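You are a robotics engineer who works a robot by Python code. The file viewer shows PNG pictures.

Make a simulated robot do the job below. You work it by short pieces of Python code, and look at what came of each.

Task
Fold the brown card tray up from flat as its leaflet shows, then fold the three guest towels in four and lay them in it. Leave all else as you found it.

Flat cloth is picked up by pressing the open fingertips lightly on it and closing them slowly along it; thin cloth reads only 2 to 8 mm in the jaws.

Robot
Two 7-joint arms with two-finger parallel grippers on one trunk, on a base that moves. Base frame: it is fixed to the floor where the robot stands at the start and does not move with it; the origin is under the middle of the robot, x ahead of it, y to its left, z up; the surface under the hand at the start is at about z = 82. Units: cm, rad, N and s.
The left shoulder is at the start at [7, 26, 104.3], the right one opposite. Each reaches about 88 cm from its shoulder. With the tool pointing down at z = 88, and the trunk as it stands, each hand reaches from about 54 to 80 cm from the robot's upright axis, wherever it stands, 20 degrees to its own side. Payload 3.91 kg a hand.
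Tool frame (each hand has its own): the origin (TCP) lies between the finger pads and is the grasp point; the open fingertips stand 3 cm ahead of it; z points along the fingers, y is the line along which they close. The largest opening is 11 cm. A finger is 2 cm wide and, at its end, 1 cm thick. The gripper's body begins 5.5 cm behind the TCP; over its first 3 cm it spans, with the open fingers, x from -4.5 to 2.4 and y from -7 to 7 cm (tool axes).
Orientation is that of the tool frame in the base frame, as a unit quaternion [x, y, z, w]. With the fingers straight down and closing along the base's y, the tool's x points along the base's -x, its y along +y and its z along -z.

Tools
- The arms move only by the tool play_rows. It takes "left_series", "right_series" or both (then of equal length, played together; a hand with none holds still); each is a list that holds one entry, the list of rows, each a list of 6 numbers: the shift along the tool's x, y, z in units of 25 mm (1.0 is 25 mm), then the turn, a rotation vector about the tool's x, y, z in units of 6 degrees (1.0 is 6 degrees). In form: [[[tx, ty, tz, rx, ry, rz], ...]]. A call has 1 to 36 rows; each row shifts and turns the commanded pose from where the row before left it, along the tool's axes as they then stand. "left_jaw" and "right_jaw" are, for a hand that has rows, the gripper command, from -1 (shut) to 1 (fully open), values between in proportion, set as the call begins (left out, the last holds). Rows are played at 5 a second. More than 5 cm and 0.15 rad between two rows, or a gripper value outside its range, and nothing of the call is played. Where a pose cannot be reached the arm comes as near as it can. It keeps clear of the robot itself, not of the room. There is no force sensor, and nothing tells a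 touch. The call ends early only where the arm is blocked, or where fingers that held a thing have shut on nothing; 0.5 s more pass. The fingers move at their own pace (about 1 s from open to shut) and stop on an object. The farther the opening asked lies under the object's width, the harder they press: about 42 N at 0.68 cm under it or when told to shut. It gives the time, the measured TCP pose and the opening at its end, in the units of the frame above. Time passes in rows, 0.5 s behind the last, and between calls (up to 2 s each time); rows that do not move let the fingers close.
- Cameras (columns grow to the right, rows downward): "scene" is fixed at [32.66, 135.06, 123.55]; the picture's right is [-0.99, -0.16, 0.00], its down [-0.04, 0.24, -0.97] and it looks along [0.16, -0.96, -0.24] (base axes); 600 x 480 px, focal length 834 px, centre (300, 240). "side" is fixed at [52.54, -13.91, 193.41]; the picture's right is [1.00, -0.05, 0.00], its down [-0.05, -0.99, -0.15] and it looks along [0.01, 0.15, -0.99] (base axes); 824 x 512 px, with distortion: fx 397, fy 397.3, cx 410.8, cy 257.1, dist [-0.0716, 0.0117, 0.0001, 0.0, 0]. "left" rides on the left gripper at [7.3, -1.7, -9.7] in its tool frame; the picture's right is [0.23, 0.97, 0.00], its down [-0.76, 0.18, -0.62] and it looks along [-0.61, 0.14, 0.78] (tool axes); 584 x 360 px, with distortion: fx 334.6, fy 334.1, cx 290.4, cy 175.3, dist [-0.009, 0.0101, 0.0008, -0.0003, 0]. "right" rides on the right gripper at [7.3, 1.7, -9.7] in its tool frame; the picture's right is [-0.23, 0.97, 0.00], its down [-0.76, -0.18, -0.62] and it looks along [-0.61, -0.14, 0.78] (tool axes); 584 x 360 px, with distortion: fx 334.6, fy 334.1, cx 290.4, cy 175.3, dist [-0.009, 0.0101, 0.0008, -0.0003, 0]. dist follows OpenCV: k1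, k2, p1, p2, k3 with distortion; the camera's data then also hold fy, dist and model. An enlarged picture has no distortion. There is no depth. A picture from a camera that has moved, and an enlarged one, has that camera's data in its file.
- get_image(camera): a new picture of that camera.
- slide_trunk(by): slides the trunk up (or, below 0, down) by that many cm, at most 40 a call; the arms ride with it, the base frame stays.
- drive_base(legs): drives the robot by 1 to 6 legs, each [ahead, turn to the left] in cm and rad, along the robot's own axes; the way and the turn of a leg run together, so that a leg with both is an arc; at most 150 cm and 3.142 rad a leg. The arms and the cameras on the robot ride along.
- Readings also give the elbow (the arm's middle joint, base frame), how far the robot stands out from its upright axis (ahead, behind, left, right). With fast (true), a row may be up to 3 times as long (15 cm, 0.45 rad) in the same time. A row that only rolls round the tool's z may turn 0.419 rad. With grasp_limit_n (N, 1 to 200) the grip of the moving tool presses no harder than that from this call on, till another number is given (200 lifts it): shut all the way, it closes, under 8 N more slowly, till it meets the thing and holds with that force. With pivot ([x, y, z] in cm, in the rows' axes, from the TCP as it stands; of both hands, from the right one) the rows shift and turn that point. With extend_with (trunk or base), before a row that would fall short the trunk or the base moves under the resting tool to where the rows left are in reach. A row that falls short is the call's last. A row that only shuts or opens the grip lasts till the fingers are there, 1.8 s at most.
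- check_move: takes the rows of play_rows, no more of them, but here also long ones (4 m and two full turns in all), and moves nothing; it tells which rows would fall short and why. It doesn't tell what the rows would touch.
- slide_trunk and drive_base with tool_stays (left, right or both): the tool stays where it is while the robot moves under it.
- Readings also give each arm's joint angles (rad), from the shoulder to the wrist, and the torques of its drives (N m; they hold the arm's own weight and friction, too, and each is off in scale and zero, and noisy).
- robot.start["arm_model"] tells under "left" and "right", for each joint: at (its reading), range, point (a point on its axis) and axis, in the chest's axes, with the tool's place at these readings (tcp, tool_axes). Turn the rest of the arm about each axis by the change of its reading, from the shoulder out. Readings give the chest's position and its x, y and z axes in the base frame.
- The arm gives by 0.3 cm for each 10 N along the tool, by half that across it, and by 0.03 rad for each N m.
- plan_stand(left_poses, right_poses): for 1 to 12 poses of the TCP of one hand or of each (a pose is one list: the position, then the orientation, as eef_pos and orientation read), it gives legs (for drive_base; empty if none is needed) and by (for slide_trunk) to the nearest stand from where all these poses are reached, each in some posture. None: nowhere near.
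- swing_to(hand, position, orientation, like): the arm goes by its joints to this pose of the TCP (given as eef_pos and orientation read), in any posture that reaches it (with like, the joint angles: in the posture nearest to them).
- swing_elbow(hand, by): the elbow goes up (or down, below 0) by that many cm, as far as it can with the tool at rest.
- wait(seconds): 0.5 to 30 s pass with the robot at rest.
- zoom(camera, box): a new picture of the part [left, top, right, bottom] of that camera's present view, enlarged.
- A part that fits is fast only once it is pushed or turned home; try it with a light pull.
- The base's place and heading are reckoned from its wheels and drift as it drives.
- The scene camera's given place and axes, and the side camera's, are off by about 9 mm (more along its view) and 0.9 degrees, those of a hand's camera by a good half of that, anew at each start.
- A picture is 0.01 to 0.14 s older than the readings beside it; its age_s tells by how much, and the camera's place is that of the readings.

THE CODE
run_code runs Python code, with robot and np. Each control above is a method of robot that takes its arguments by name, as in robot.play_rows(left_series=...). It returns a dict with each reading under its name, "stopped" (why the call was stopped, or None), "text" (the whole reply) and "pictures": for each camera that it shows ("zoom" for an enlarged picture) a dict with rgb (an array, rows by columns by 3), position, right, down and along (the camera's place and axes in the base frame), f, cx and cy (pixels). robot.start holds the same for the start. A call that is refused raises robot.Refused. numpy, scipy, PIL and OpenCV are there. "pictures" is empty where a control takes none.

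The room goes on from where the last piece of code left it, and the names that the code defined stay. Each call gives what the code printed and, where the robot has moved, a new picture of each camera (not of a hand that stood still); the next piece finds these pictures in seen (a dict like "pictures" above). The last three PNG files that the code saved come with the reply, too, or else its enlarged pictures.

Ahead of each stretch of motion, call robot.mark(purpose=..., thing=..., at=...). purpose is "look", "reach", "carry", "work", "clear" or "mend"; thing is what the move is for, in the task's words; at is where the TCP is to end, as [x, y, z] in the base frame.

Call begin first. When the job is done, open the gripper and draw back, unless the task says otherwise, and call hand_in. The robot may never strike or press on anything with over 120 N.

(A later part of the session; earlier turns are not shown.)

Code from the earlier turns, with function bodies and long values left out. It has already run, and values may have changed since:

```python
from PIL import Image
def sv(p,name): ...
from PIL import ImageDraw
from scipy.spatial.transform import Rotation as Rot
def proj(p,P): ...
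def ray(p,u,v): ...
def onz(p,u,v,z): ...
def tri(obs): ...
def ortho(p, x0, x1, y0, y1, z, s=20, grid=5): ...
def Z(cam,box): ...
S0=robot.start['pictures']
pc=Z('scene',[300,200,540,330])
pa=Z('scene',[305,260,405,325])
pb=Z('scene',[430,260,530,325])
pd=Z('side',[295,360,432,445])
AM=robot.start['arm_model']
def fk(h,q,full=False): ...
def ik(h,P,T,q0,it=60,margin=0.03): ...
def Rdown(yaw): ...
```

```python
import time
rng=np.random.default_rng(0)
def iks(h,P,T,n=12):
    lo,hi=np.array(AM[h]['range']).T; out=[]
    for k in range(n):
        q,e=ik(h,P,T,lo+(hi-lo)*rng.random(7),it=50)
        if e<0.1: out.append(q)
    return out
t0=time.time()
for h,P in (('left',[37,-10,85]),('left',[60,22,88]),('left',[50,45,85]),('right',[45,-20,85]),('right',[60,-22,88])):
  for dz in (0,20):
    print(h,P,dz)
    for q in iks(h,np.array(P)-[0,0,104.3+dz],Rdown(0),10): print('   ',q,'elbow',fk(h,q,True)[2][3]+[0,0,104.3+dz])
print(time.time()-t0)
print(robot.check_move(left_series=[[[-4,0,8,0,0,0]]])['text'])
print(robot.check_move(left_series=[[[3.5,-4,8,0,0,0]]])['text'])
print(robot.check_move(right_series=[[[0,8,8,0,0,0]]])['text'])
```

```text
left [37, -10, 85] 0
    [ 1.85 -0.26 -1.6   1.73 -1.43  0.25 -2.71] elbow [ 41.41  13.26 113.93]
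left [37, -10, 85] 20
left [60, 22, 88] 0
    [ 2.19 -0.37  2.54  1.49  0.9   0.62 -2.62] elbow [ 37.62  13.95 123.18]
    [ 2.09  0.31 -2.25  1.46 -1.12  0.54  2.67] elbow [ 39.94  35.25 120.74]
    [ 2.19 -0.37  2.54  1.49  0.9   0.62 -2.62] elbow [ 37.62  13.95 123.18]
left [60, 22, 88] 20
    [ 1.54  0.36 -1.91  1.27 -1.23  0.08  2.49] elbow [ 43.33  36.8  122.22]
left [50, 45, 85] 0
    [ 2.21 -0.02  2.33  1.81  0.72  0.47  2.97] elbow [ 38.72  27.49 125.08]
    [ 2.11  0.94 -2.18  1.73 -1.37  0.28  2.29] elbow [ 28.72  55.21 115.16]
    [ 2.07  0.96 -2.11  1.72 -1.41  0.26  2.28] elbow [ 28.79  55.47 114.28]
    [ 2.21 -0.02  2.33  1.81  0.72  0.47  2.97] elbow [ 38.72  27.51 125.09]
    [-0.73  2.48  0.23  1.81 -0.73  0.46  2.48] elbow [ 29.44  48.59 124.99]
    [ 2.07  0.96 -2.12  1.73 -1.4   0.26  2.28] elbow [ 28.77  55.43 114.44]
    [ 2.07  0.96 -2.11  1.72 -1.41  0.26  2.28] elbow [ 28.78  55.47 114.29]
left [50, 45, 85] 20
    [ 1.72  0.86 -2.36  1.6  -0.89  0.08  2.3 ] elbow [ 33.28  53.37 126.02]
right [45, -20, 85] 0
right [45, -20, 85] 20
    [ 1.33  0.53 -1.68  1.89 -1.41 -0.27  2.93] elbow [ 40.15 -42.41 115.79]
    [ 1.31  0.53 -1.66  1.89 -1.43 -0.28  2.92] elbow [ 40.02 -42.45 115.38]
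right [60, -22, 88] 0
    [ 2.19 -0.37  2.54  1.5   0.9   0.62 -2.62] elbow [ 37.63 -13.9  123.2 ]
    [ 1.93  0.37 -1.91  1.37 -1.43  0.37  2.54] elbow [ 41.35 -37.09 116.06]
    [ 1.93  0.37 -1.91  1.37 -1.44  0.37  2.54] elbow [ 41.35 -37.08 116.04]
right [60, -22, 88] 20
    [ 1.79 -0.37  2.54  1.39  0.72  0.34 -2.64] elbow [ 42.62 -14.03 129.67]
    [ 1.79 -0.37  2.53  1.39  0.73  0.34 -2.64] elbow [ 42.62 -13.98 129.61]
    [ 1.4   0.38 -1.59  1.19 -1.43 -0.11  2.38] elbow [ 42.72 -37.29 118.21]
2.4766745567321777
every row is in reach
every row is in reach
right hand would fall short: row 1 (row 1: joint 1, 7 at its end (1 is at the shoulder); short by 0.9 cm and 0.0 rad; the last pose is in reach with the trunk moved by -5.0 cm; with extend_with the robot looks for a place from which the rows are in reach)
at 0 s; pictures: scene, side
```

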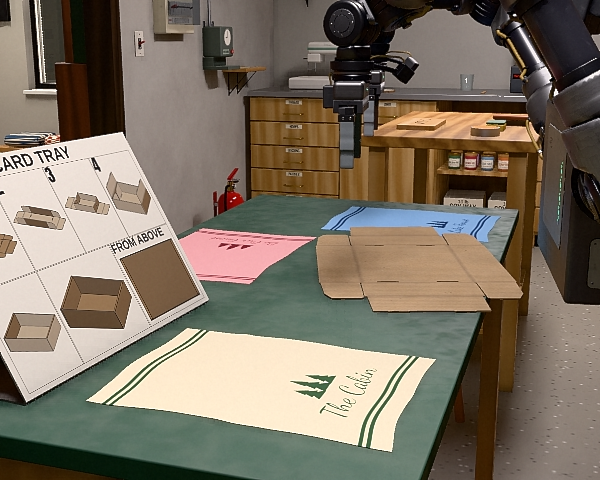

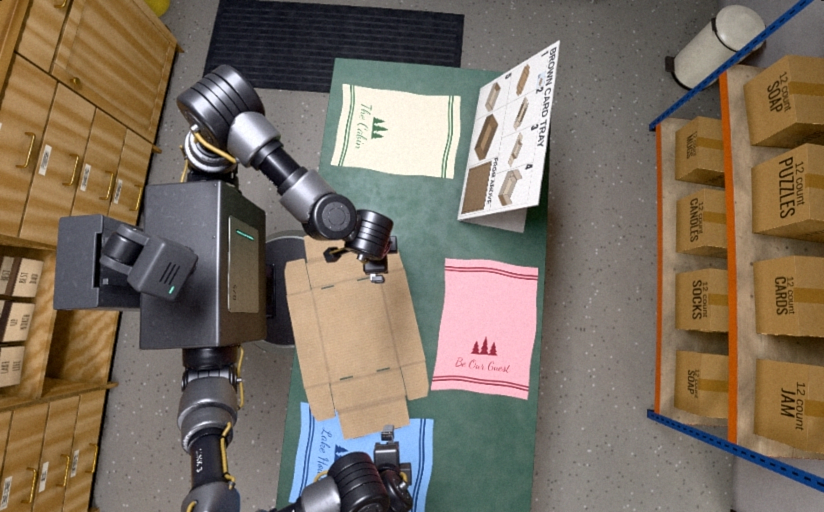

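```python
LO,HI=np.array(AM['left']['range']).T
def marg(q): return np.minimum(q-LO,HI-q)
def ikm(h,P,T,q0,it=80,j7=True,gain=0.15):
    # IK that also climbs away from joint limits in the null space
    q=np.array(q0,float); w=np.ones(7); 
    if not j7: w[6]=0
    lo=LO+0.01;hi=HI-0.01
    if not j7: lo=lo.copy();hi=hi.copy();lo[6]=-20;hi[6]=20
    for k in range(it):
        p,t,pts,axs=fk(h,q,True)
        e=np.r_[P-p,20*Rot.from_matrix(T@t.T).as_rotvec()]
        J=np.r_[np.cross(axs,p-pts).T,20*axs.T]
        Ji=J.T@np.linalg.inv(J@J.T+0.5*np.eye(6))
        g=w*(np.exp(-np.clip(q-LO,-1,9)/0.25)-np.exp(-np.clip(HI-q,-1,9)/0.25))
        n=np.linalg.svd(J)[2][-1]
        dn=n*(n@g)*gain if k<it-6 else 0
        dq=Ji@e+dn; dq*=min(1,0.3/(np.abs(dq).max()+1e-9)); q=np.clip(q+dq,lo,hi)
        if np.abs(dq).max()<5e-4: break
    p,t=fk(h,q); return q,np.linalg.norm(np.r_[P-p,20*Rot.from_matrix(T@t.T).as_rotvec()])
qs=np.array([1.7,0.5,-1.9,1.6,-0.9,0.2,0.0])
for dz in (10,20,28,36):
  print('trunk',dz,'  x=20..85')
  for y in (60,45,30,15,0,-15,-30,-45):
    s=''
    for x in range(20,90,5):
        q,e=ikm('left',np.array([x,y,85-104.3-dz]),Rdown(180),qs,j7=False,it=50); s+=('%2d '%min(9,marg(q)[:6].min()*10)) if e<0.1 else ' . '
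    s+=' | '
    for x in range(20,90,5):
        q,e=ikm('right',np.array([x,-y,85-104.3-dz]),Rdown(180),qs,j7=False,it=50); s+=('%2d '%min(9,marg(q)[:6].min()*10)) if e<0.1 else ' . '
    print('%4d'%y,s)
for h,P in (('left',[40,0,85]),('left',[40,-15,85]),('right',[40,-20,85]),('right',[40,-35,85])):
    q,e=ikm(h,np.array(P)-[0,0,104.3+28],Rdown(180),qs,j7=False);print(h,P,q,e,fk(h,q,True)[2][3]+[0,0,132.3])
```

```text
trunk 10   x=20..85
  60  3  2  0  0  1  1  2  2  1  .  .  .  .  .  |  3  2  0  0  1  1  2  2  1  .  .  .  .  . 
  45  .  .  0  1  1  2  2  2  2  2  .  .  .  .  |  .  .  0  1  1  2  2  2  2  2  .  .  .  . 
  30  .  .  .  0  2  3  3  3  3  3  1  .  .  .  |  .  .  .  0  2  3  3  3  3  3  1  .  .  . 
  15  .  .  .  1  2  4  4  3  3  3  0  .  .  .  |  .  .  .  1  2  4  4  3  3  3  0  .  .  . 
   0  .  1  2  2  3  3  3  2  2  0  .  .  .  .  |  .  1  2  2  3  3  3  2  2  0  .  .  .  . 
 -15  .  .  .  .  .  .  .  .  .  .  .  .  .  .  |  .  .  .  .  .  .  .  .  .  .  .  .  .  . 
 -30  .  .  .  .  .  .  .  .  .  .  .  .  .  .  |  .  .  .  .  .  .  .  .  .  .  .  .  .  . 
 -45  .  .  .  .  .  .  .  .  .  .  .  .  .  .  |  .  .  .  .  .  .  .  .  .  .  .  .  .  . 
trunk 20   x=20..85
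  60  4  4  3  3  3  3  3  3  0  .  .  .  .  .  |  5  4  3  3  3  3  3  3  0  .  .  .  .  . 
  45  0  1  2  3  3  3  3  3  3  3  .  .  .  .  |  0  1  2  3  3  3  3  3  3  3  .  .  .  . 
  30  .  .  0  2  3  3  3  4  3  3  .  .  .  .  |  .  .  0  2  3  3  3  4  3  3  .  .  .  . 
  15  .  0  1  2  3  4  4  4  3  3  .  .  .  .  |  .  0  1  2  3  4  4  4  3  3  .  .  .  . 
   0  .  1  2  2  3  3  3  2  1  .  .  .  .  .  |  .  1  2  2  3  3  3  2  1  .  .  .  .  . 
 -15  .  .  .  .  .  .  .  .  .  .  .  .  .  .  |  .  .  .  .  .  .  .  .  .  .  .  .  .  . 
 -30  .  .  .  .  .  .  .  .  .  .  .  .  .  .  |  .  .  .  .  .  .  .  .  .  .  .  .  .  . 
 -45  .  .  .  .  .  .  .  .  .  .  .  .  .  .  |  .  .  .  .  .  .  .  .  .  .  .  .  .  . 
trunk 28   x=20..85
  60  6  6  6  6  5  5  5  4  .  .  .  .  .  .  |  6  6  6  6  5  5  5  4  .  .  .  .  .  . 
  45  2  3  4  5  5  4  4  4  4  .  .  .  .  .  |  2  3  4  5  5  5  4  4  4  .  .  .  .  . 
  30  1  1  3  4  4  4  4  4  4  4  .  .  .  .  |  1  1  3  4  4  4  4  4  4  4  .  .  .  . 
  15  1  2  3  3  4  4  4  4  4  2  .  .  .  .  |  1  2  3  3  4  4  4  4  4  2  .  .  .  . 
   0  0  1  2  2  3  3  3  2  0  .  .  .  .  .  |  0  1  2  3  3  3  3  2  0  .  .  .  .  . 
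 -15  .  .  .  .  .  .  .  .  .  .  .  .  .  .  |  .  .  .  .  .  .  .  .  .  .  .  .  .  . 
 -30  .  .  .  .  .  .  .  .  .  .  .  .  .  .  |  .  .  .  .  .  .  .  .  .  .  .  .  .  . 
 -45  .  .  .  .  .  .  .  .  .  .  .  .  .  .  |  .  .  .  .  .  .  .  .  .  .  .  .  .  . 
trunk 36   x=20..85
  60  6  6  6  6  6  6  5  .  .  .  .  .  .  .  |  6  6  6  6  6  6  5  .  .  .  .  .  .  . 
  45  5  6  6  6  6  6  6  5  2  .  .  .  .  .  |  5  6  6  6  6  6  6  5  2  .  .  .  .  . 
  30  3  4  5  5  5  5  5  5  5  .  .  .  .  .  |  3  4  5  5  5  5  5  5  5  .  .  .  .  . 
  15  3  3  4  4  4  4  4  4  3  .  .  .  .  .  |  3  3  4  4  4  4  4  4  3  .  .  .  .  . 
   0  2  2  3  3  3  3  2  0  .  .  .  .  .  .  |  2  2  3  3  3  3  2  0  .  .  .  .  .  . 
 -15  .  .  .  .  .  .  .  .  .  .  .  .  .  .  |  .  .  .  .  .  .  .  .  .  .  .  .  .  . 
 -30  .  .  .  .  .  .  .  .  .  .  .  .  .  .  |  .  .  .  .  .  .  .  .  .  .  .  .  .  . 
 -45  .  .  .  .  .  .  .  .  .  .  .  .  .  .  |  .  .  .  .  .  .  .  .  .  .  .  .  .  . 
left [40, 0, 85] [ 1.35 -0.08 -2.06  1.59 -1.1  -0.23  0.1 ] 5.048282245829458e-06 [ 43.23  20.46 122.49]
left [40, -15, 85] [ 1.19 -0.39 -1.88  0.97 -1.26 -0.21 -0.13] 3.7289123843469523 [ 38.01   8.87 118.74]
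right [40, -20, 85] [ 1.35  0.47 -2.08  1.91 -1.05 -0.38 -0.17] 4.122900468057647e-06 [ 40.81 -40.56 123.07]
right [40, -35, 85] [ 1.29  0.88 -1.98  1.89 -1.02 -0.36 -0.63] 3.2342662275645535e-06 [ 31.82 -53.42 123.77]
at 0 s; pictures: none, as the robot has not moved
```

```python
# fine measurement of the flat card from the side camera (top face z=82.35)
zt=82.35
def P2(p,u,v,k=1,z=zt): return onz(p,(u+.5)/k-.5,(v+.5)/k-.5,z)[:2]
pts=dict(s1a=(553,221),s1b=(708,185),s1c=(710,204),s1d=(557,240),s2a=(982,119),s2b=(1135,84),s2c=(1138,102),s2d=(985,139),
 wn=(138,346),cn=(438,275),cf=(1261,81),wf=(1553,12),on=(503,609),of=(1330,413),i_n=(602,949),i_f=(1375,764),tab1=(707,937),tab2=(1277,802),
 e1=(289,734),e2=(489,686),e3=(503,661),e4=(217,630),f1=(1571,425),f2=(1372,473),f3=(1593,304),f4=(1350,457))
W={k:P2(pd,*v,k=2) for k,v in pts.items()}
d=W['wf']-W['wn']; ang=np.degrees(np.arctan2(d[1],d[0])); print(ang,np.linalg.norm(d))
U=d/np.linalg.norm(d);V=np.array([-U[1],U[0]]);O=(W['wf']+W['wn'])/2;print(O)
for k in W: print(k,np.array([(W[k]-O)@U,(W[k]-O)@V]))
pe=Z('side',[280,230,420,317]); Image.fromarray(pe['rgb']).resize((1648,1022),Image.LANCZOS).save('a.png')
def cardpose(u,v,z,C=(38,-3),a=10.2):
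    c,s=np.cos(np.radians(a)),np.sin(np.radians(a)); return np.array([C[0]+c*u-s*v,C[1]+s*u+c*v,z])
for dz in (26,32,37):
  print(dz)
  for h,u,v,z,yaw in (('right',0,-8.5,85,100),('left',11.5,8.5,85,280),('left',1,8.5,89,280),('left',-11.5,8.5,85,280),('left',-5.5,20,86,280),('left',0,8,85,280),('left',0,26,85,190),('left',0,13,98,190),('left',0,10,86,190),('right',5.5,-20,86,100),('right',0,-26,85,190),('right',0,-13,98,190),('right',0,-10,86,190)):
    q0=qs.copy(); q0[6]=np.radians(yaw-180)*(1 if h=='left' else -1)
    q,e=ikm(h,cardpose(u,v,z)-[0,0,104.3+dz],Rdown(yaw),q0); print('  ',h,u,v,q,round(e,2),round(marg(q).min(),2),fk(h,q,True)[2][3]+[0,0,104.3+dz])
```

```text
10.100108543645481 33.95048571619386
[ 39.24 -29.38]
s1a [-6.97  0.6 ]
s1b [-3.26  0.59]
s1c [-3.3   0.16]
s1d [-6.96  0.16]
s2a [3.32 0.62]
s2b [7.   0.59]
s2c [6.98 0.18]
s2d [3.3  0.16]
wn [-16.98   0.  ]
cn [-9.83  0.  ]
cf [ 9.91 -0.  ]
wf [16.98 -0.  ]
on [-9.82 -7.66]
of [ 9.83 -7.69]
i_n [ -9.07 -15.48]
i_f [  9.11 -15.51]
tab1 [ -6.67 -15.76]
tab2 [  6.73 -15.82]
e1 [-15.17  -9.26]
e2 [-10.47  -9.26]
e3 [-10.04  -8.79]
e4 [-16.36  -6.64]
f1 [15.24 -9.21]
f2 [10.48 -9.22]
f3 [16.37 -6.68]
f4 [10.06 -8.76]
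26
   right 0 -8.5 [ 1.42  0.21 -2.11  1.89 -1.07 -0.32  1.46] 0.0 0.4 [ 43.85 -31.44 122.99]
   left 11.5 8.5 [ 1.43  0.11 -2.06  1.53 -1.06 -0.13  1.6 ] 0.0 0.41 [ 44.29  27.32 123.37]
   left 1 8.5 [ 1.52  0.04 -2.1   1.95 -1.09 -0.24  2.04] 0.0 0.38 [ 44.76  24.81 126.73]
   left -11.5 8.5 [ 1.33 -0.17 -2.17  2.1  -1.19 -0.48  2.42] 0.0 0.23 [ 42.41  17.11 119.97]
   left -5.5 20 [ 1.39  0.23 -2.22  2.27 -1.12 -0.57  2.14] 0.0 0.25 [ 43.42  32.4  121.72]
   left 0 8 [ 1.41  0.02 -2.11  1.87 -1.09 -0.31  1.99] 0.0 0.37 [ 44.09  24.25 122.49]
   left 0 26 [ 1.36  0.54 -2.14  2.18 -1.09 -0.52  0.17] 0.0 0.34 [ 39.74  43.18 121.65]
   left 0 13 [ 1.78  0.12 -2.1   2.25 -1.04 -0.14  0.64] 0.0 0.26 [ 44.37  27.9  136.64]
   left 0 10 [ 1.44  0.07 -2.12  1.94 -1.08 -0.32  0.44] 0.0 0.38 [ 44.36  25.9  123.62]
   right 5.5 -20 [ 1.45  0.48 -2.07  1.75 -1.04 -0.2   1.07] 0.0 0.42 [ 41.41 -41.   124.66]
   right 0 -26 [ 1.39  0.69 -2.05  1.89 -1.04 -0.31 -0.6 ] 0.0 0.42 [ 37.1  -48.09 123.45]
   right 0 -13 [ 1.78  0.33 -2.12  2.18 -1.06 -0.1   0.02] 0.0 0.33 [ 43.16 -35.91 136.23]
   right 0 -10 [ 1.45  0.25 -2.11  1.93 -1.06 -0.31 -0.12] 0.0 0.4 [ 43.79 -32.92 124.06]
32
   right 0 -8.5 [ 1.25  0.23 -2.06  1.72 -1.05 -0.4   1.3 ] 0.0 0.41 [ 42.03 -31.89 122.94]
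   left 11.5 8.5 [ 1.26  0.1  -2.01  1.35 -1.05 -0.2   1.45] 0.0 0.42 [ 42.72  26.9  123.52]
   left 1 8.5 [ 1.35  0.05 -2.1   1.8  -1.09 -0.33  1.9 ] 0.0 0.38 [ 43.66  25.39 126.51]
   left -11.5 8.5 [ 1.15 -0.1  -2.17  1.92 -1.19 -0.58  2.21] 0.0 0.28 [ 40.42  19.82 119.42]
   left -5.5 20 [ 1.2   0.3  -2.16  2.09 -1.11 -0.64  1.91] 0.0 0.36 [ 40.78  34.77 121.36]
   left 0 8 [ 1.23  0.05 -2.07  1.69 -1.09 -0.4   1.81] 0.0 0.37 [ 42.22  25.15 122.18]
   left 0 26 [ 1.17  0.56 -2.06  2.   -1.04 -0.59 -0.04] 0.0 0.42 [ 37.25  43.89 121.92]
   left 0 13 [ 1.6   0.12 -2.13  2.15 -1.08 -0.26  0.55] 0.0 0.37 [ 44.89  28.12 135.93]
   left 0 10 [ 1.26  0.09 -2.09  1.77 -1.09 -0.41  0.27] 0.0 0.38 [ 42.63  26.87 123.27]
   right 5.5 -20 [ 1.29  0.46 -2.01  1.59 -1.01 -0.27  0.94] 0.0 0.46 [ 40.33 -40.36 125.19]
   right 0 -26 [ 1.21  0.67 -1.97  1.73 -0.99 -0.37 -0.74] 0.0 0.48 [ 35.97 -47.35 124.23]
   right 0 -13 [ 1.61  0.34 -2.12  2.08 -1.07 -0.22 -0.07] 0.0 0.39 [ 43.63 -35.95 136.03]
   right 0 -10 [ 1.27  0.27 -2.07  1.77 -1.05 -0.39 -0.28] 0.0 0.41 [ 42.15 -33.32 124.01]
37
   right 0 -8.5 [ 1.1   0.24 -1.99  1.56 -1.03 -0.45  1.12] 0.0 0.44 [ 39.74 -32.09 123.1 ]
   left 11.5 8.5 [ 1.12  0.08 -1.94  1.17 -1.03 -0.26  1.28] 0.0 0.43 [ 40.68  26.11 123.8 ]
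   left 1 8.5 [ 1.2   0.07 -2.06  1.65 -1.08 -0.4   1.74] 0.0 0.38 [ 41.88  26.05 126.35]
   left -11.5 8.5 [ 0.99 -0.03 -2.11  1.75 -1.17 -0.66  1.97] 0.0 0.3 [ 37.65  22.35 119.23]
   left -5.5 20 [ 1.04  0.35 -2.07  1.92 -1.07 -0.7   1.69] 0.0 0.4 [ 37.63  36.56 121.52]
   left 0 8 [ 1.08  0.07 -2.01  1.52 -1.08 -0.47  1.62] 0.0 0.39 [ 39.75  25.85 122.13]
   left 0 26 [ 1.01  0.57 -1.96  1.84 -0.98 -0.63 -0.23] 0.0 0.48 [ 34.57  44.12 122.49]
   left 0 13 [ 1.46  0.14 -2.14  2.03 -1.09 -0.35  0.44] 0.0 0.38 [ 44.41  28.68 135.53]
   left 0 10 [ 1.11  0.12 -2.03  1.61 -1.07 -0.48  0.09] 0.0 0.4 [ 40.32  27.64 123.2 ]
   right 5.5 -20 [ 1.15  0.44 -1.94  1.43 -0.97 -0.3   0.8 ] 0.0 0.49 [ 38.92 -39.44 125.78]
   right 0 -26 [ 1.08  0.64 -1.9   1.57 -0.93 -0.39 -0.88] 0.0 0.54 [ 34.73 -46.27 125.17]
   right 0 -13 [ 1.47  0.34 -2.12  1.97 -1.06 -0.3  -0.16] 0.0 0.4 [ 43.23 -36.03 136.1 ]
   right 0 -10 [ 1.13  0.27 -2.    1.61 -1.03 -0.44 -0.44] 0.0 0.44 [ 40.04 -33.49 124.18]
at 0 s; pictures: a.png
```

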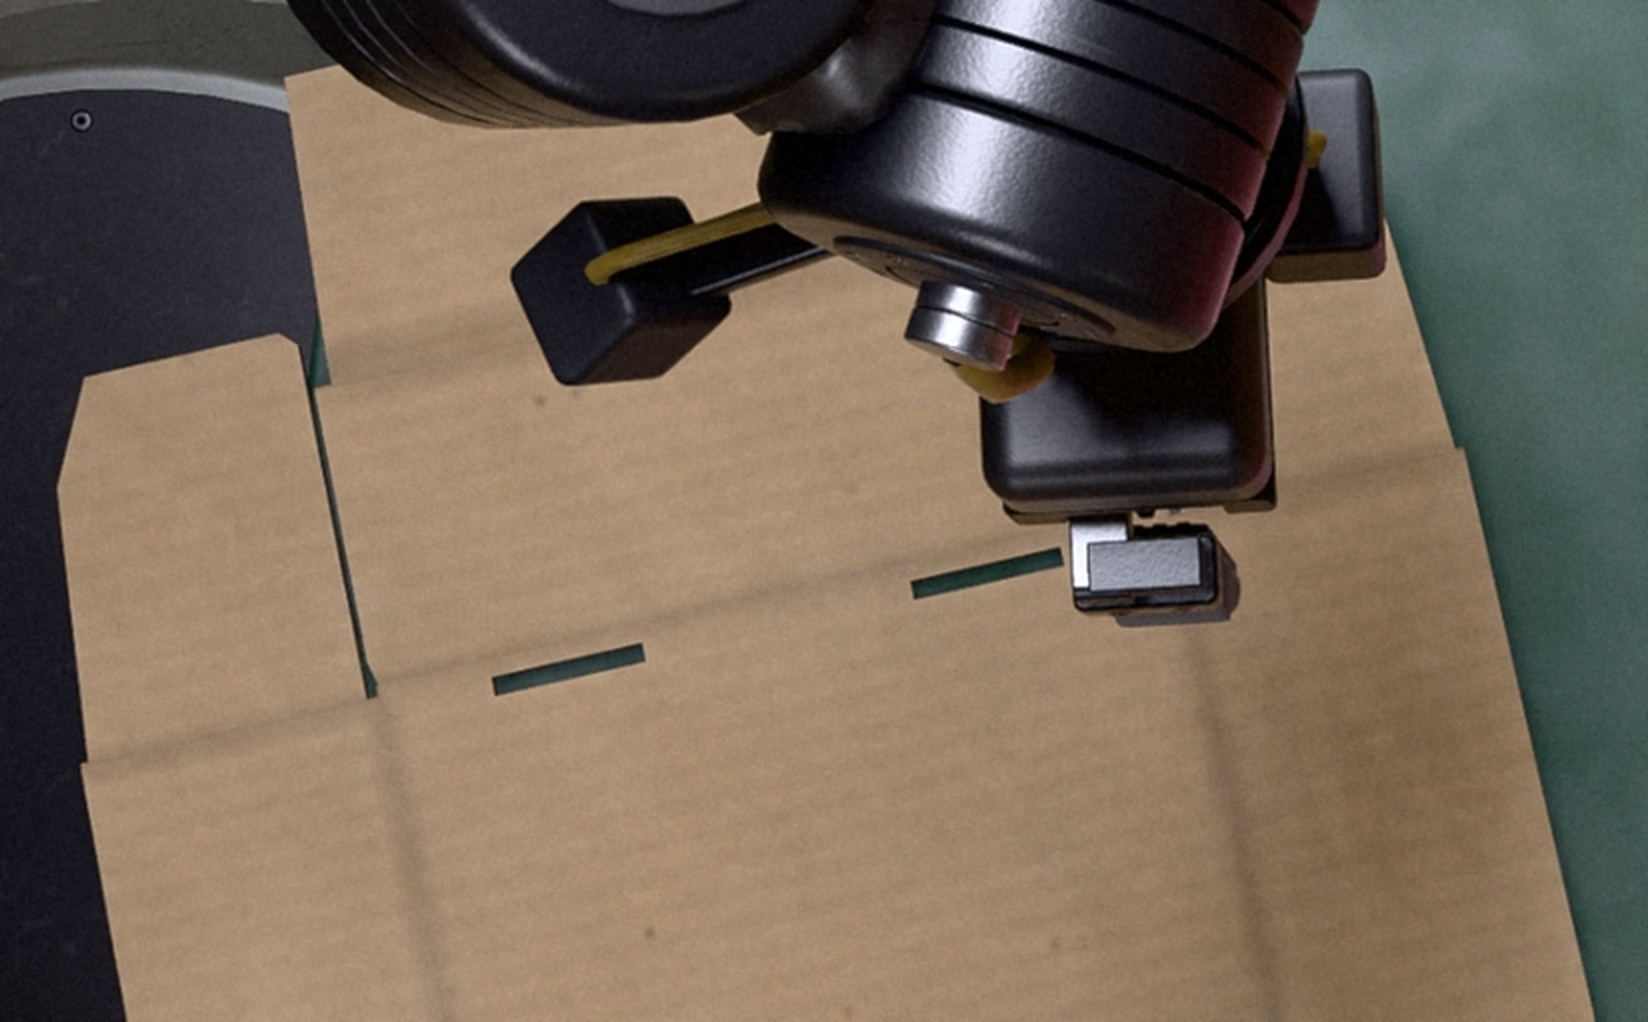

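```python
pts=dict(s1a=(492,677),s1b=(643,644),s1c=(645,661),s1d=(495,696),s2a=(911,580),s2b=(1060,548),s2c=(1063,566),s2d=(914,600),wn=(81,764),cn=(371,697),wf=(1463,448),on=(316,388),i_n=(285,77),e1=(84,378),e2=(279,333))
W2={k:P2(pe,*v,k=2) for k,v in pts.items()}
for k in W2: print(k,np.array([(W2[k]-O)@U,(W2[k]-O)@V]))
p=Z('scene',[295,75,420,175]); Image.fromarray(p['rgb']).resize((1200,960),Image.LANCZOS).save('a.png')
p=Z('left',[380,110,560,290]); Image.fromarray(p['rgb']).resize((1168,720),Image.LANCZOS).save('b.png'); pl1=p
p=Z('left',[30,60,210,240]); Image.fromarray(p['rgb']).resize((1168,720),Image.LANCZOS).save('c.png'); pl2=p
```

```text
s1a [-6.98 26.04]
s1b [-3.29 26.01]
s1c [-3.32 25.59]
s1d [-7.   25.58]
s2a [ 3.3  26.08]
s2b [ 6.96 26.03]
s2c [ 6.93 25.59]
s2d [ 3.27 25.59]
wn [-16.96  26.19]
cn [-9.9  26.22]
wf [16.96 26.22]
on [-9.79 33.86]
i_n [-9.11 41.58]
e1 [-15.23  35.36]
e2 [-10.42  35.39]
at 0 s; pictures: a.png, b.png, c.png
```

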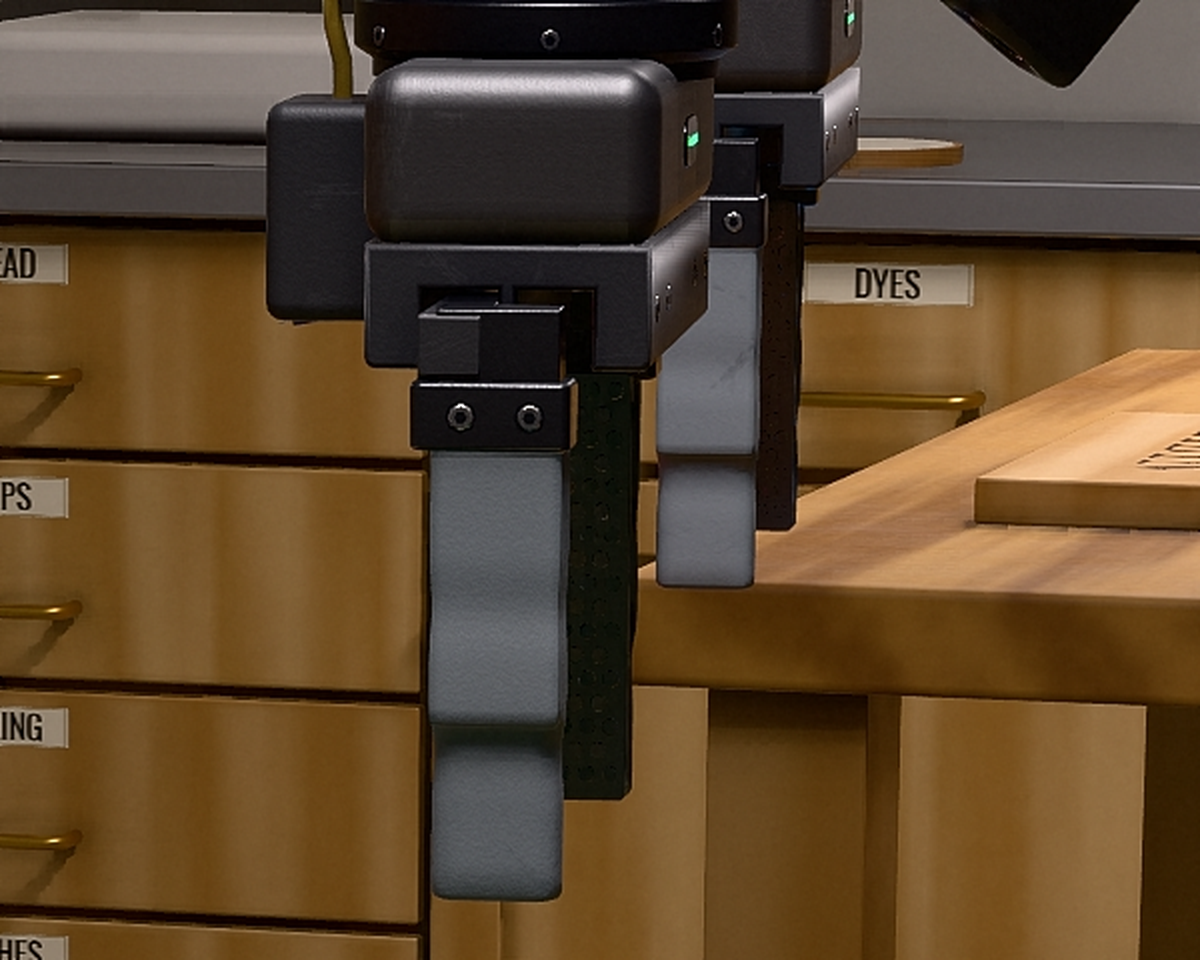

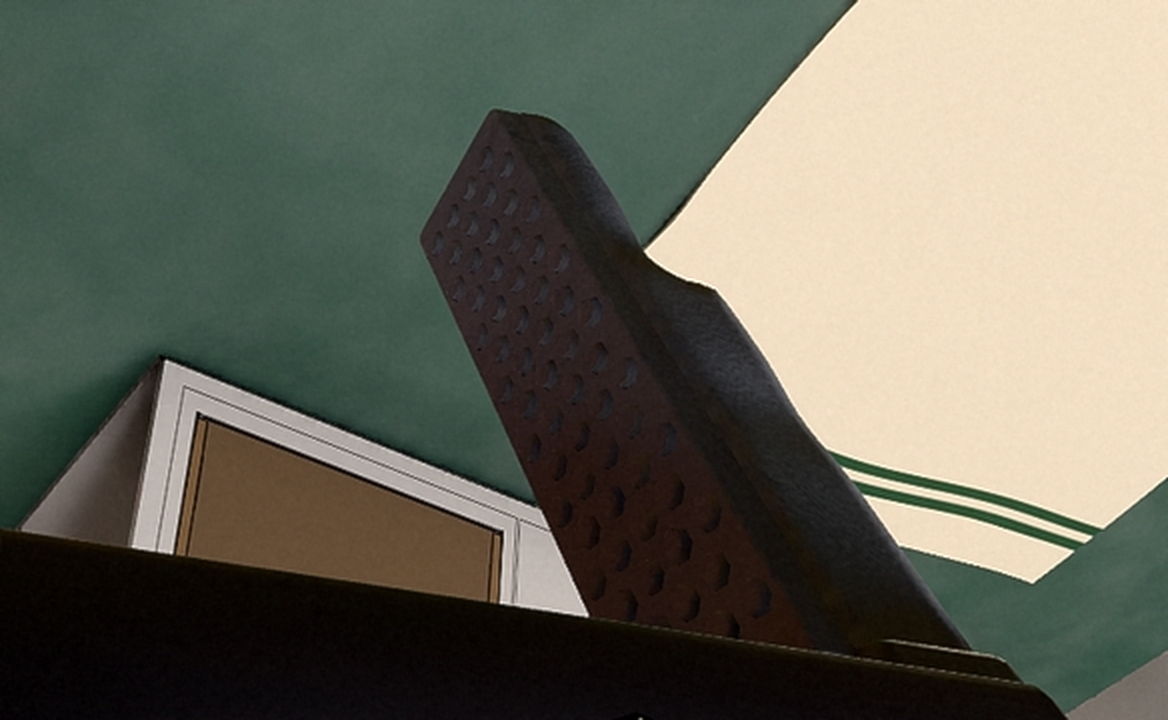

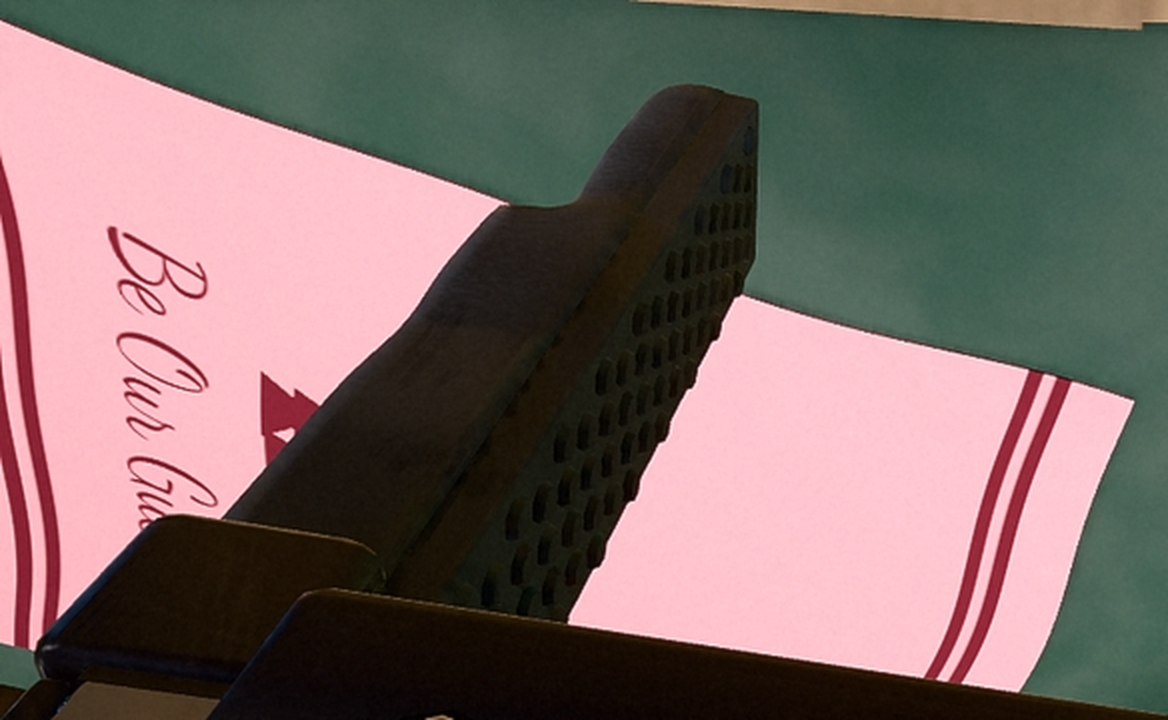

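```python
from scipy.spatial.transform import Slerp
from scipy.interpolate import PchipInterpolator
ST={'r':robot.start}
def upd(r,show=True):
    ST['r']=r
    if show:
        print('t',r['time'],'stopped',r['stopped'])
        for h in ('left','right'): print(' ',h,np.array(r[h+'_eef_pos']),np.array(r[h+'_orientation']).round(3).tolist(),'w',r[h+'_width'],'q',np.array(r[h+'_joint angles']),'tau',np.array(r[h+'_joint torques']))
        ex=[l for l in r['text'].split('\n') if not l.startswith(('time','left_','right_','trunk travel','robot x','stands out','chest'))]
        if ex: print('  TEXT:',ex)
    return r
def meas(h): r=ST['r']; return np.array(r[h+'_eef_pos'],float),Rot.from_quat(r[h+'_orientation']).as_matrix()
def quat(R): return Rot.from_matrix(R).as_quat().tolist()
CF={'C':np.array([36.94,-16.48]),'a':10.1}
def cp(u,v,z): return cardpose(u,v,z,CF['C'],CF['a'])
tgt=cp(0,-8,94)
robot.mark(purpose='reach',thing='brown card tray',at=tgt.tolist())
r=upd(robot.slide_trunk(by=32,tool_stays='both')); print(r['text'])
q0=qs.copy(); q0[6]=1.4
q,e=ikm('right',tgt-np.array(r['chest position']),Rdown(100.1),q0); print(q,e)
r=upd(robot.swing_to(hand='right',position=tgt.tolist(),orientation=quat(Rdown(100.1)),like=q.tolist()))
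```

```text
t 5.1 stopped None
  left [ 45.73   0.74 106.07] [0.0, 1.0, 0.0, 0.0] w 11.0 q [ 2.1  -0.29 -2.54  1.81 -0.39  0.29 -2.71] tau [15.58  4.74  3.56 -2.04  0.    0.07 -0.06]
  right [ 46.12 -43.44 106.12] [0.0, 1.0, 0.0, 0.0] w 11.0 q [-1.03  2.27  0.53  1.92 -0.89  0.13  2.48] tau [18.04  8.02  6.13  1.44 -0.09  0.02  0.07]
time: 5.1
left_eef_pos: [45.73, 0.74, 106.07]
left_orientation: [0.0, 1.0, 0.0, 0.0]
left_width: 11.0
left_joint angles: [2.105, -0.286, -2.541, 1.808, -0.394, 0.293, -2.709]
left_joint torques: [15.58, 4.74, 3.56, -2.04, 0.0, 0.07, -0.06]
left_elbow: [39.1, 13.7, 152.1]
right_eef_pos: [46.12, -43.44, 106.12]
right_orientation: [0.0, 1.0, 0.0, 0.0]
right_width: 11.0
right_joint angles: [-1.031, 2.271, 0.527, 1.915, -0.89, 0.127, 2.477]
right_joint torques: [18.04, 8.02, 6.13, 1.44, -0.09, 0.02, 0.07]
right_elbow: [30.3, -53.9, 146.9]
trunk travel left (down, up): [-87.3, 6.7]
robot x, y, heading: [0.17, 0.22, 0.002]
stands out: [52.0, 28.0, 33.0, 62.0]
chest position: [0.02, -0.04, 136.1]
chest axes: [[1.0, 0.0, -0.0001], [0.0, 1.0, 0.0003], [0.0001, -0.0003, 1.0]]
[ 1.48  0.6  -2.12  2.12 -1.08 -0.36  1.27] 3.677384821780385e-06
t 10.4 stopped None
  left [ 45.74   0.77 106.15] [0.0, 1.0, 0.0, 0.0] w 11.0 q [ 2.1  -0.29 -2.54  1.81 -0.39  0.29 -2.71] tau [15.15  4.    2.99 -2.38 -0.01 -0.03 -0.07]
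  right [ 38.38 -24.3   94.  ] [0.767, -0.641, 0.001, 0.001] w 11.0 q [ 1.45  0.61 -2.08  2.11 -1.11 -0.37  1.26] tau [18.91  1.81  5.83  4.3  -0.11 -0.01  0.1 ]
at 10 s; pictures: scene, right, side
```

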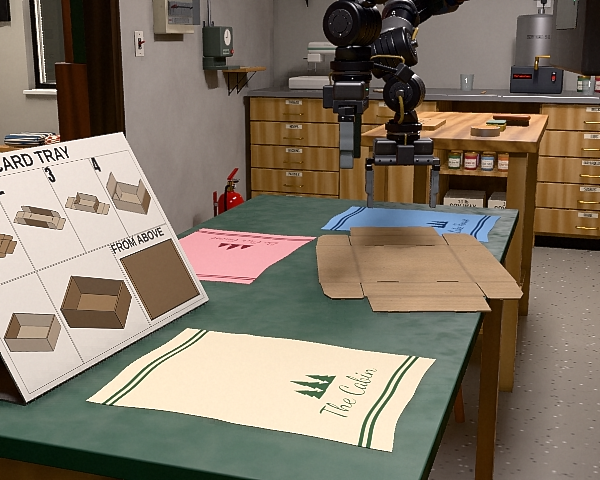

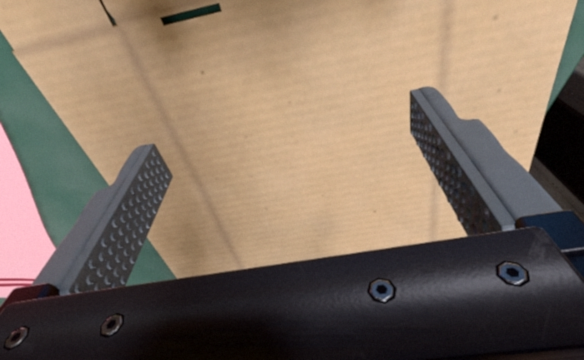

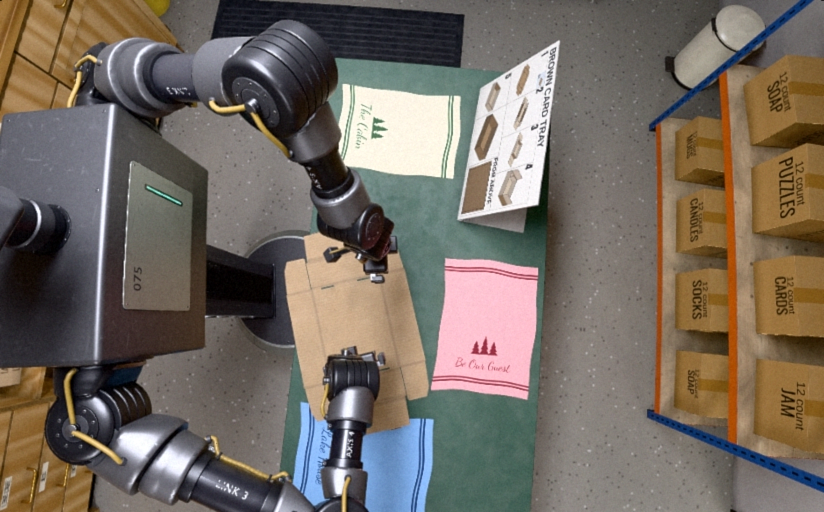

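```python
def show(p,name,k=2,marks=None):
    im=Image.fromarray(p['rgb']); im=im.resize((im.width*k,im.height*k),Image.LANCZOS)
    if marks is not None:
        d=ImageDraw.Draw(im)
        for u,v in (proj(p,np.array(marks))+.5)*k-.5: d.ellipse([u-3,v-3,u+3,v+3],outline=(255,0,0))
    im.save(name)
def tips(h,w=None):
    P,R=meas(h); w=ST['r'][h+'_width'] if w is None else w
    return [P+R@np.array([x,y*w/2,3]) for x in (-1,1) for y in (-1,1)]
c1=Z('scene',[335,120,460,220]); show(c1,'a.png',marks=tips('right')+tips('left'))
r1=Z('right',[60,0,300,200]); show(r1,'b.png',marks=tips('right')+[cp(u,v,82.35) for u,v in((6.97,12.5),(3.3,12.5),(6.97,12.94),(3.3,12.94),(9.9,13.1))])
r2=Z('right',[340,40,500,140]); show(r2,'c.png',marks=tips('right'))
R1=meas('right');L1=meas('left'); rfull1=seen['right']
```

```text
at 10 s; pictures: a.png, b.png, c.png
```

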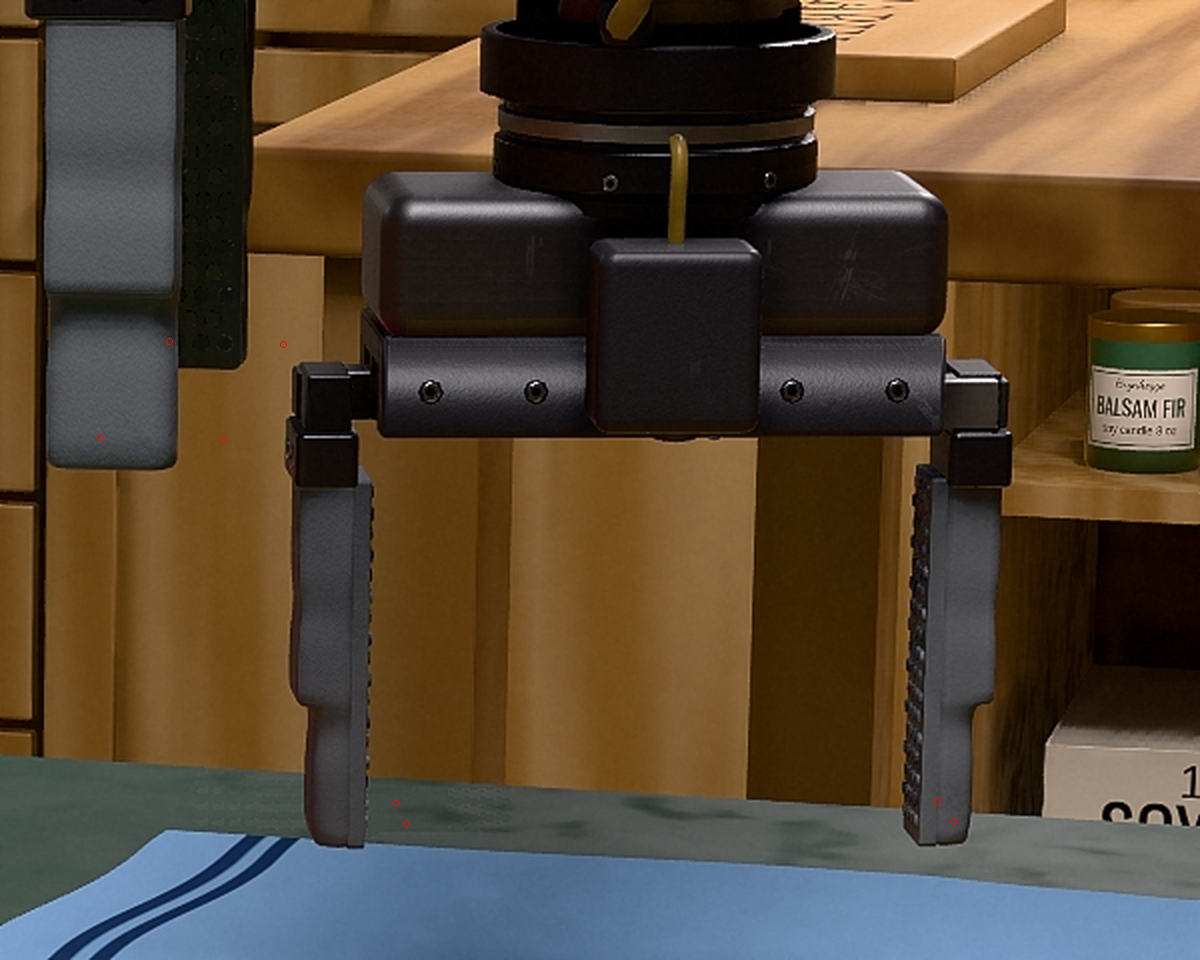

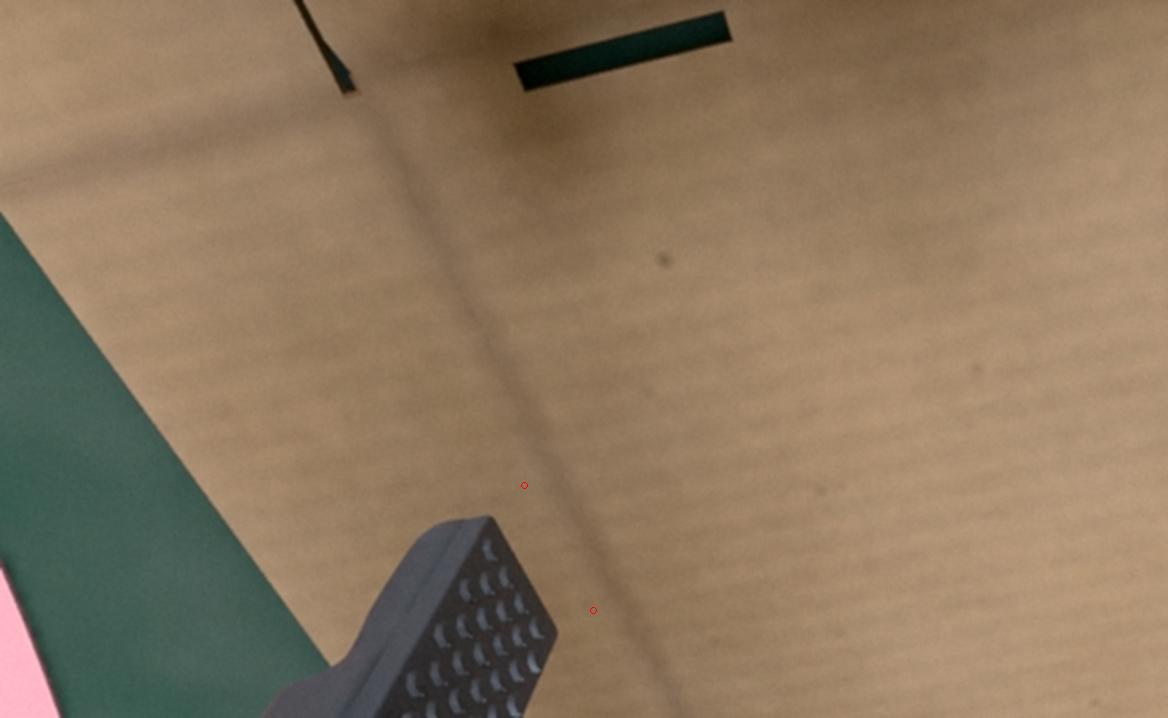

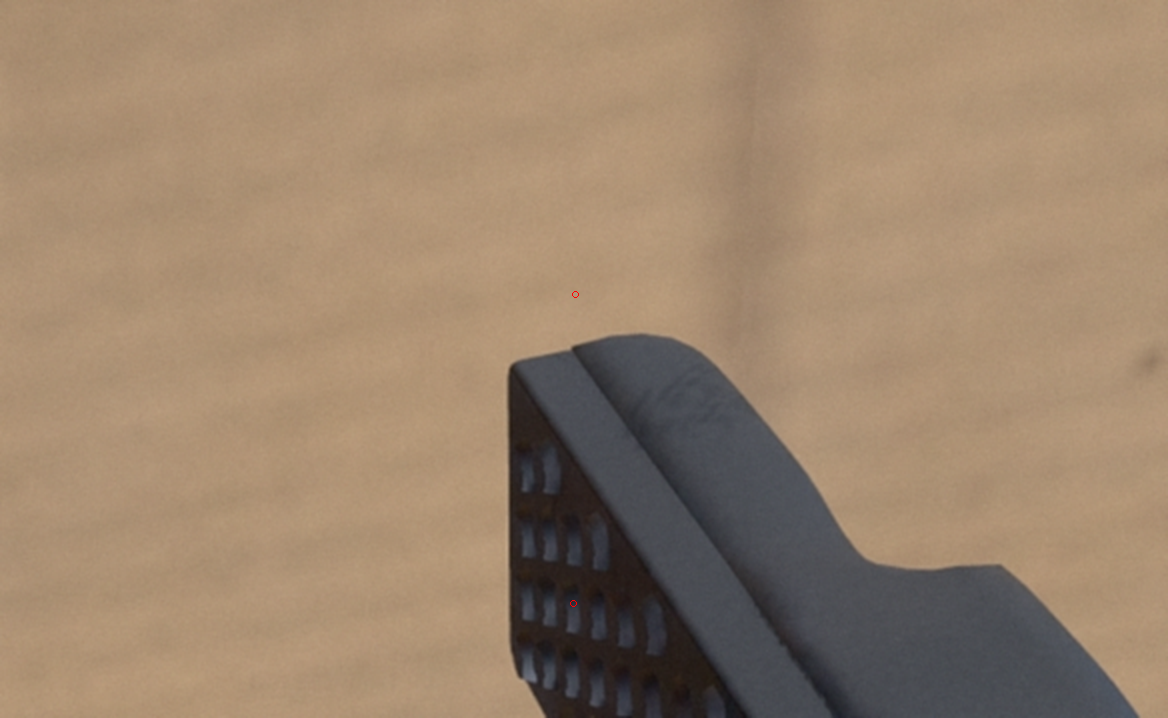

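```python
CAL={c:np.zeros(6) for c in ('scene','side','left','right')}
def cor(p,cam,cal=None):
    c=(CAL if cal is None else cal)[cam]; A=np.stack([p['right'],p['down'],p['along']],1)
    u_,_,v_=np.linalg.svd(A);A=u_@v_
    B=A@Rot.from_rotvec(c[3:]).as_matrix(); q=dict(p); q['position']=p['position']+A@c[:3]; q['right'],q['down'],q['along']=B.T; return q
OBS=[] # cam, pic, k, (u,v), kind, data, sigma(px of shown picture)
def ob(cam,p,k,uv,kind,data,s=2): OBS.append((cam,p,k,np.array(uv,float),kind,data,s))
L0=(np.array(robot.start['left_eef_pos']),Rdown(0)); R0=(np.array(robot.start['right_eef_pos']),Rdown(0))
for uv,t in (((364,848),(-1,-1)),((920,845),(-1,1)),((905,826),(1,1))): ob('scene',c1,2,uv,'tip',(R1,t),3)
ob('scene',c1,2,(246,368),'tip',(L1,(1,-1)),4)
for p,uv,t in ((r1,(492,516),(1,-1)),(r1,(558,632),(-1,-1)),(r2,(509,362),(1,1)),(r2,(513,668),(-1,1))): ob('right',p,2,uv,'tip',(R1,t),3 if p is r1 else 6)
for p,uv,t in ((pl1,(494,109),(1,1)),(pl1,(420,238),(-1,1)),(pl2,(758,98),(1,-1)),(pl2,(756,262),(-1,-1))): ob('left',p,2,uv,'tip',(L0,t),3)
for uv,c in (((514,64),(6.98,-12.94)),((724,11),(3.3,-12.94)),((732,40),(3.3,-12.5)),((524,92),(6.98,-12.5))): ob('right',r1,2,uv,'card',c,3)
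ob('left',pl2,2,(1142,29),'card',(16.97,13.1),4)
for uv,c in (((170,364),(16.97,13.1)),((865,347),(6.98,12.5)),((1122,347),(3.3,12.5)),((1126,356),(3.3,12.94)),((868,356),(6.98,12.94)),((818,699),(9.1,28.55))): ob('scene',pa,2,uv,'card',c,3)
for uv,c in (((80,345),(-3.3,12.5)),((337,344),(-6.98,12.5)),((342,353),(-6.98,12.94)),((84,354),(-3.3,12.94)),((1042,356),(-16.97,13.1)),((736,695),(-9.1,28.55))): ob('scene',pb,2,uv,'card',c,3)
for uv,c in (((327,383),(6.98,-12.72)),((418,383),(3.3,-12.72)),((581,382),(-3.3,-12.72)),((672,382),(-6.98,-12.72)),((80,384),(16.97,-13.1)),((920,381),(-16.97,-13.1))): ob('scene',pc,2,uv,'card',c,2)
for uv,c in (((553,221),(-6.98,-12.5)),((708,185),(-3.3,-12.5)),((982,119),(3.3,-12.5)),((1135,84),(6.98,-12.5)),((138,346),(-16.97,-13.1)),((1553,12),(16.97,-13.1)),((602,949),(-9.1,-28.55)),((1375,764),(9.1,-28.55)),((1571,425),(15.23,-22.3))): ob('side',pd,2,uv,'card',c,2)
for uv,c in (((495,696),(-6.98,12.5)),((645,661),(-3.3,12.5)),((914,600),(3.3,12.5)),((1063,566),(6.98,12.5)),((81,764),(-16.97,13.1)),((1463,448),(16.97,13.1)),((285,77),(-9.1,28.55))): ob('side',pe,2,uv,'card',c,2)
# start pictures of hand cameras, enlarged
def crop(p,box,k,name): Image.fromarray(p['rgb']).crop(box).resize(((box[2]-box[0])*k,(box[3]-box[1])*k),Image.LANCZOS).save(name)
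crop(S0['right'],(270,0,490,130),6,'a.png'); crop(S0['left'],(200,0,420,180),5,'b.png')
sp=Z('side',[420,250,550,405]); show(sp,'c.png')
```

```text
at 10 s; pictures: a.png, b.png, c.png
```

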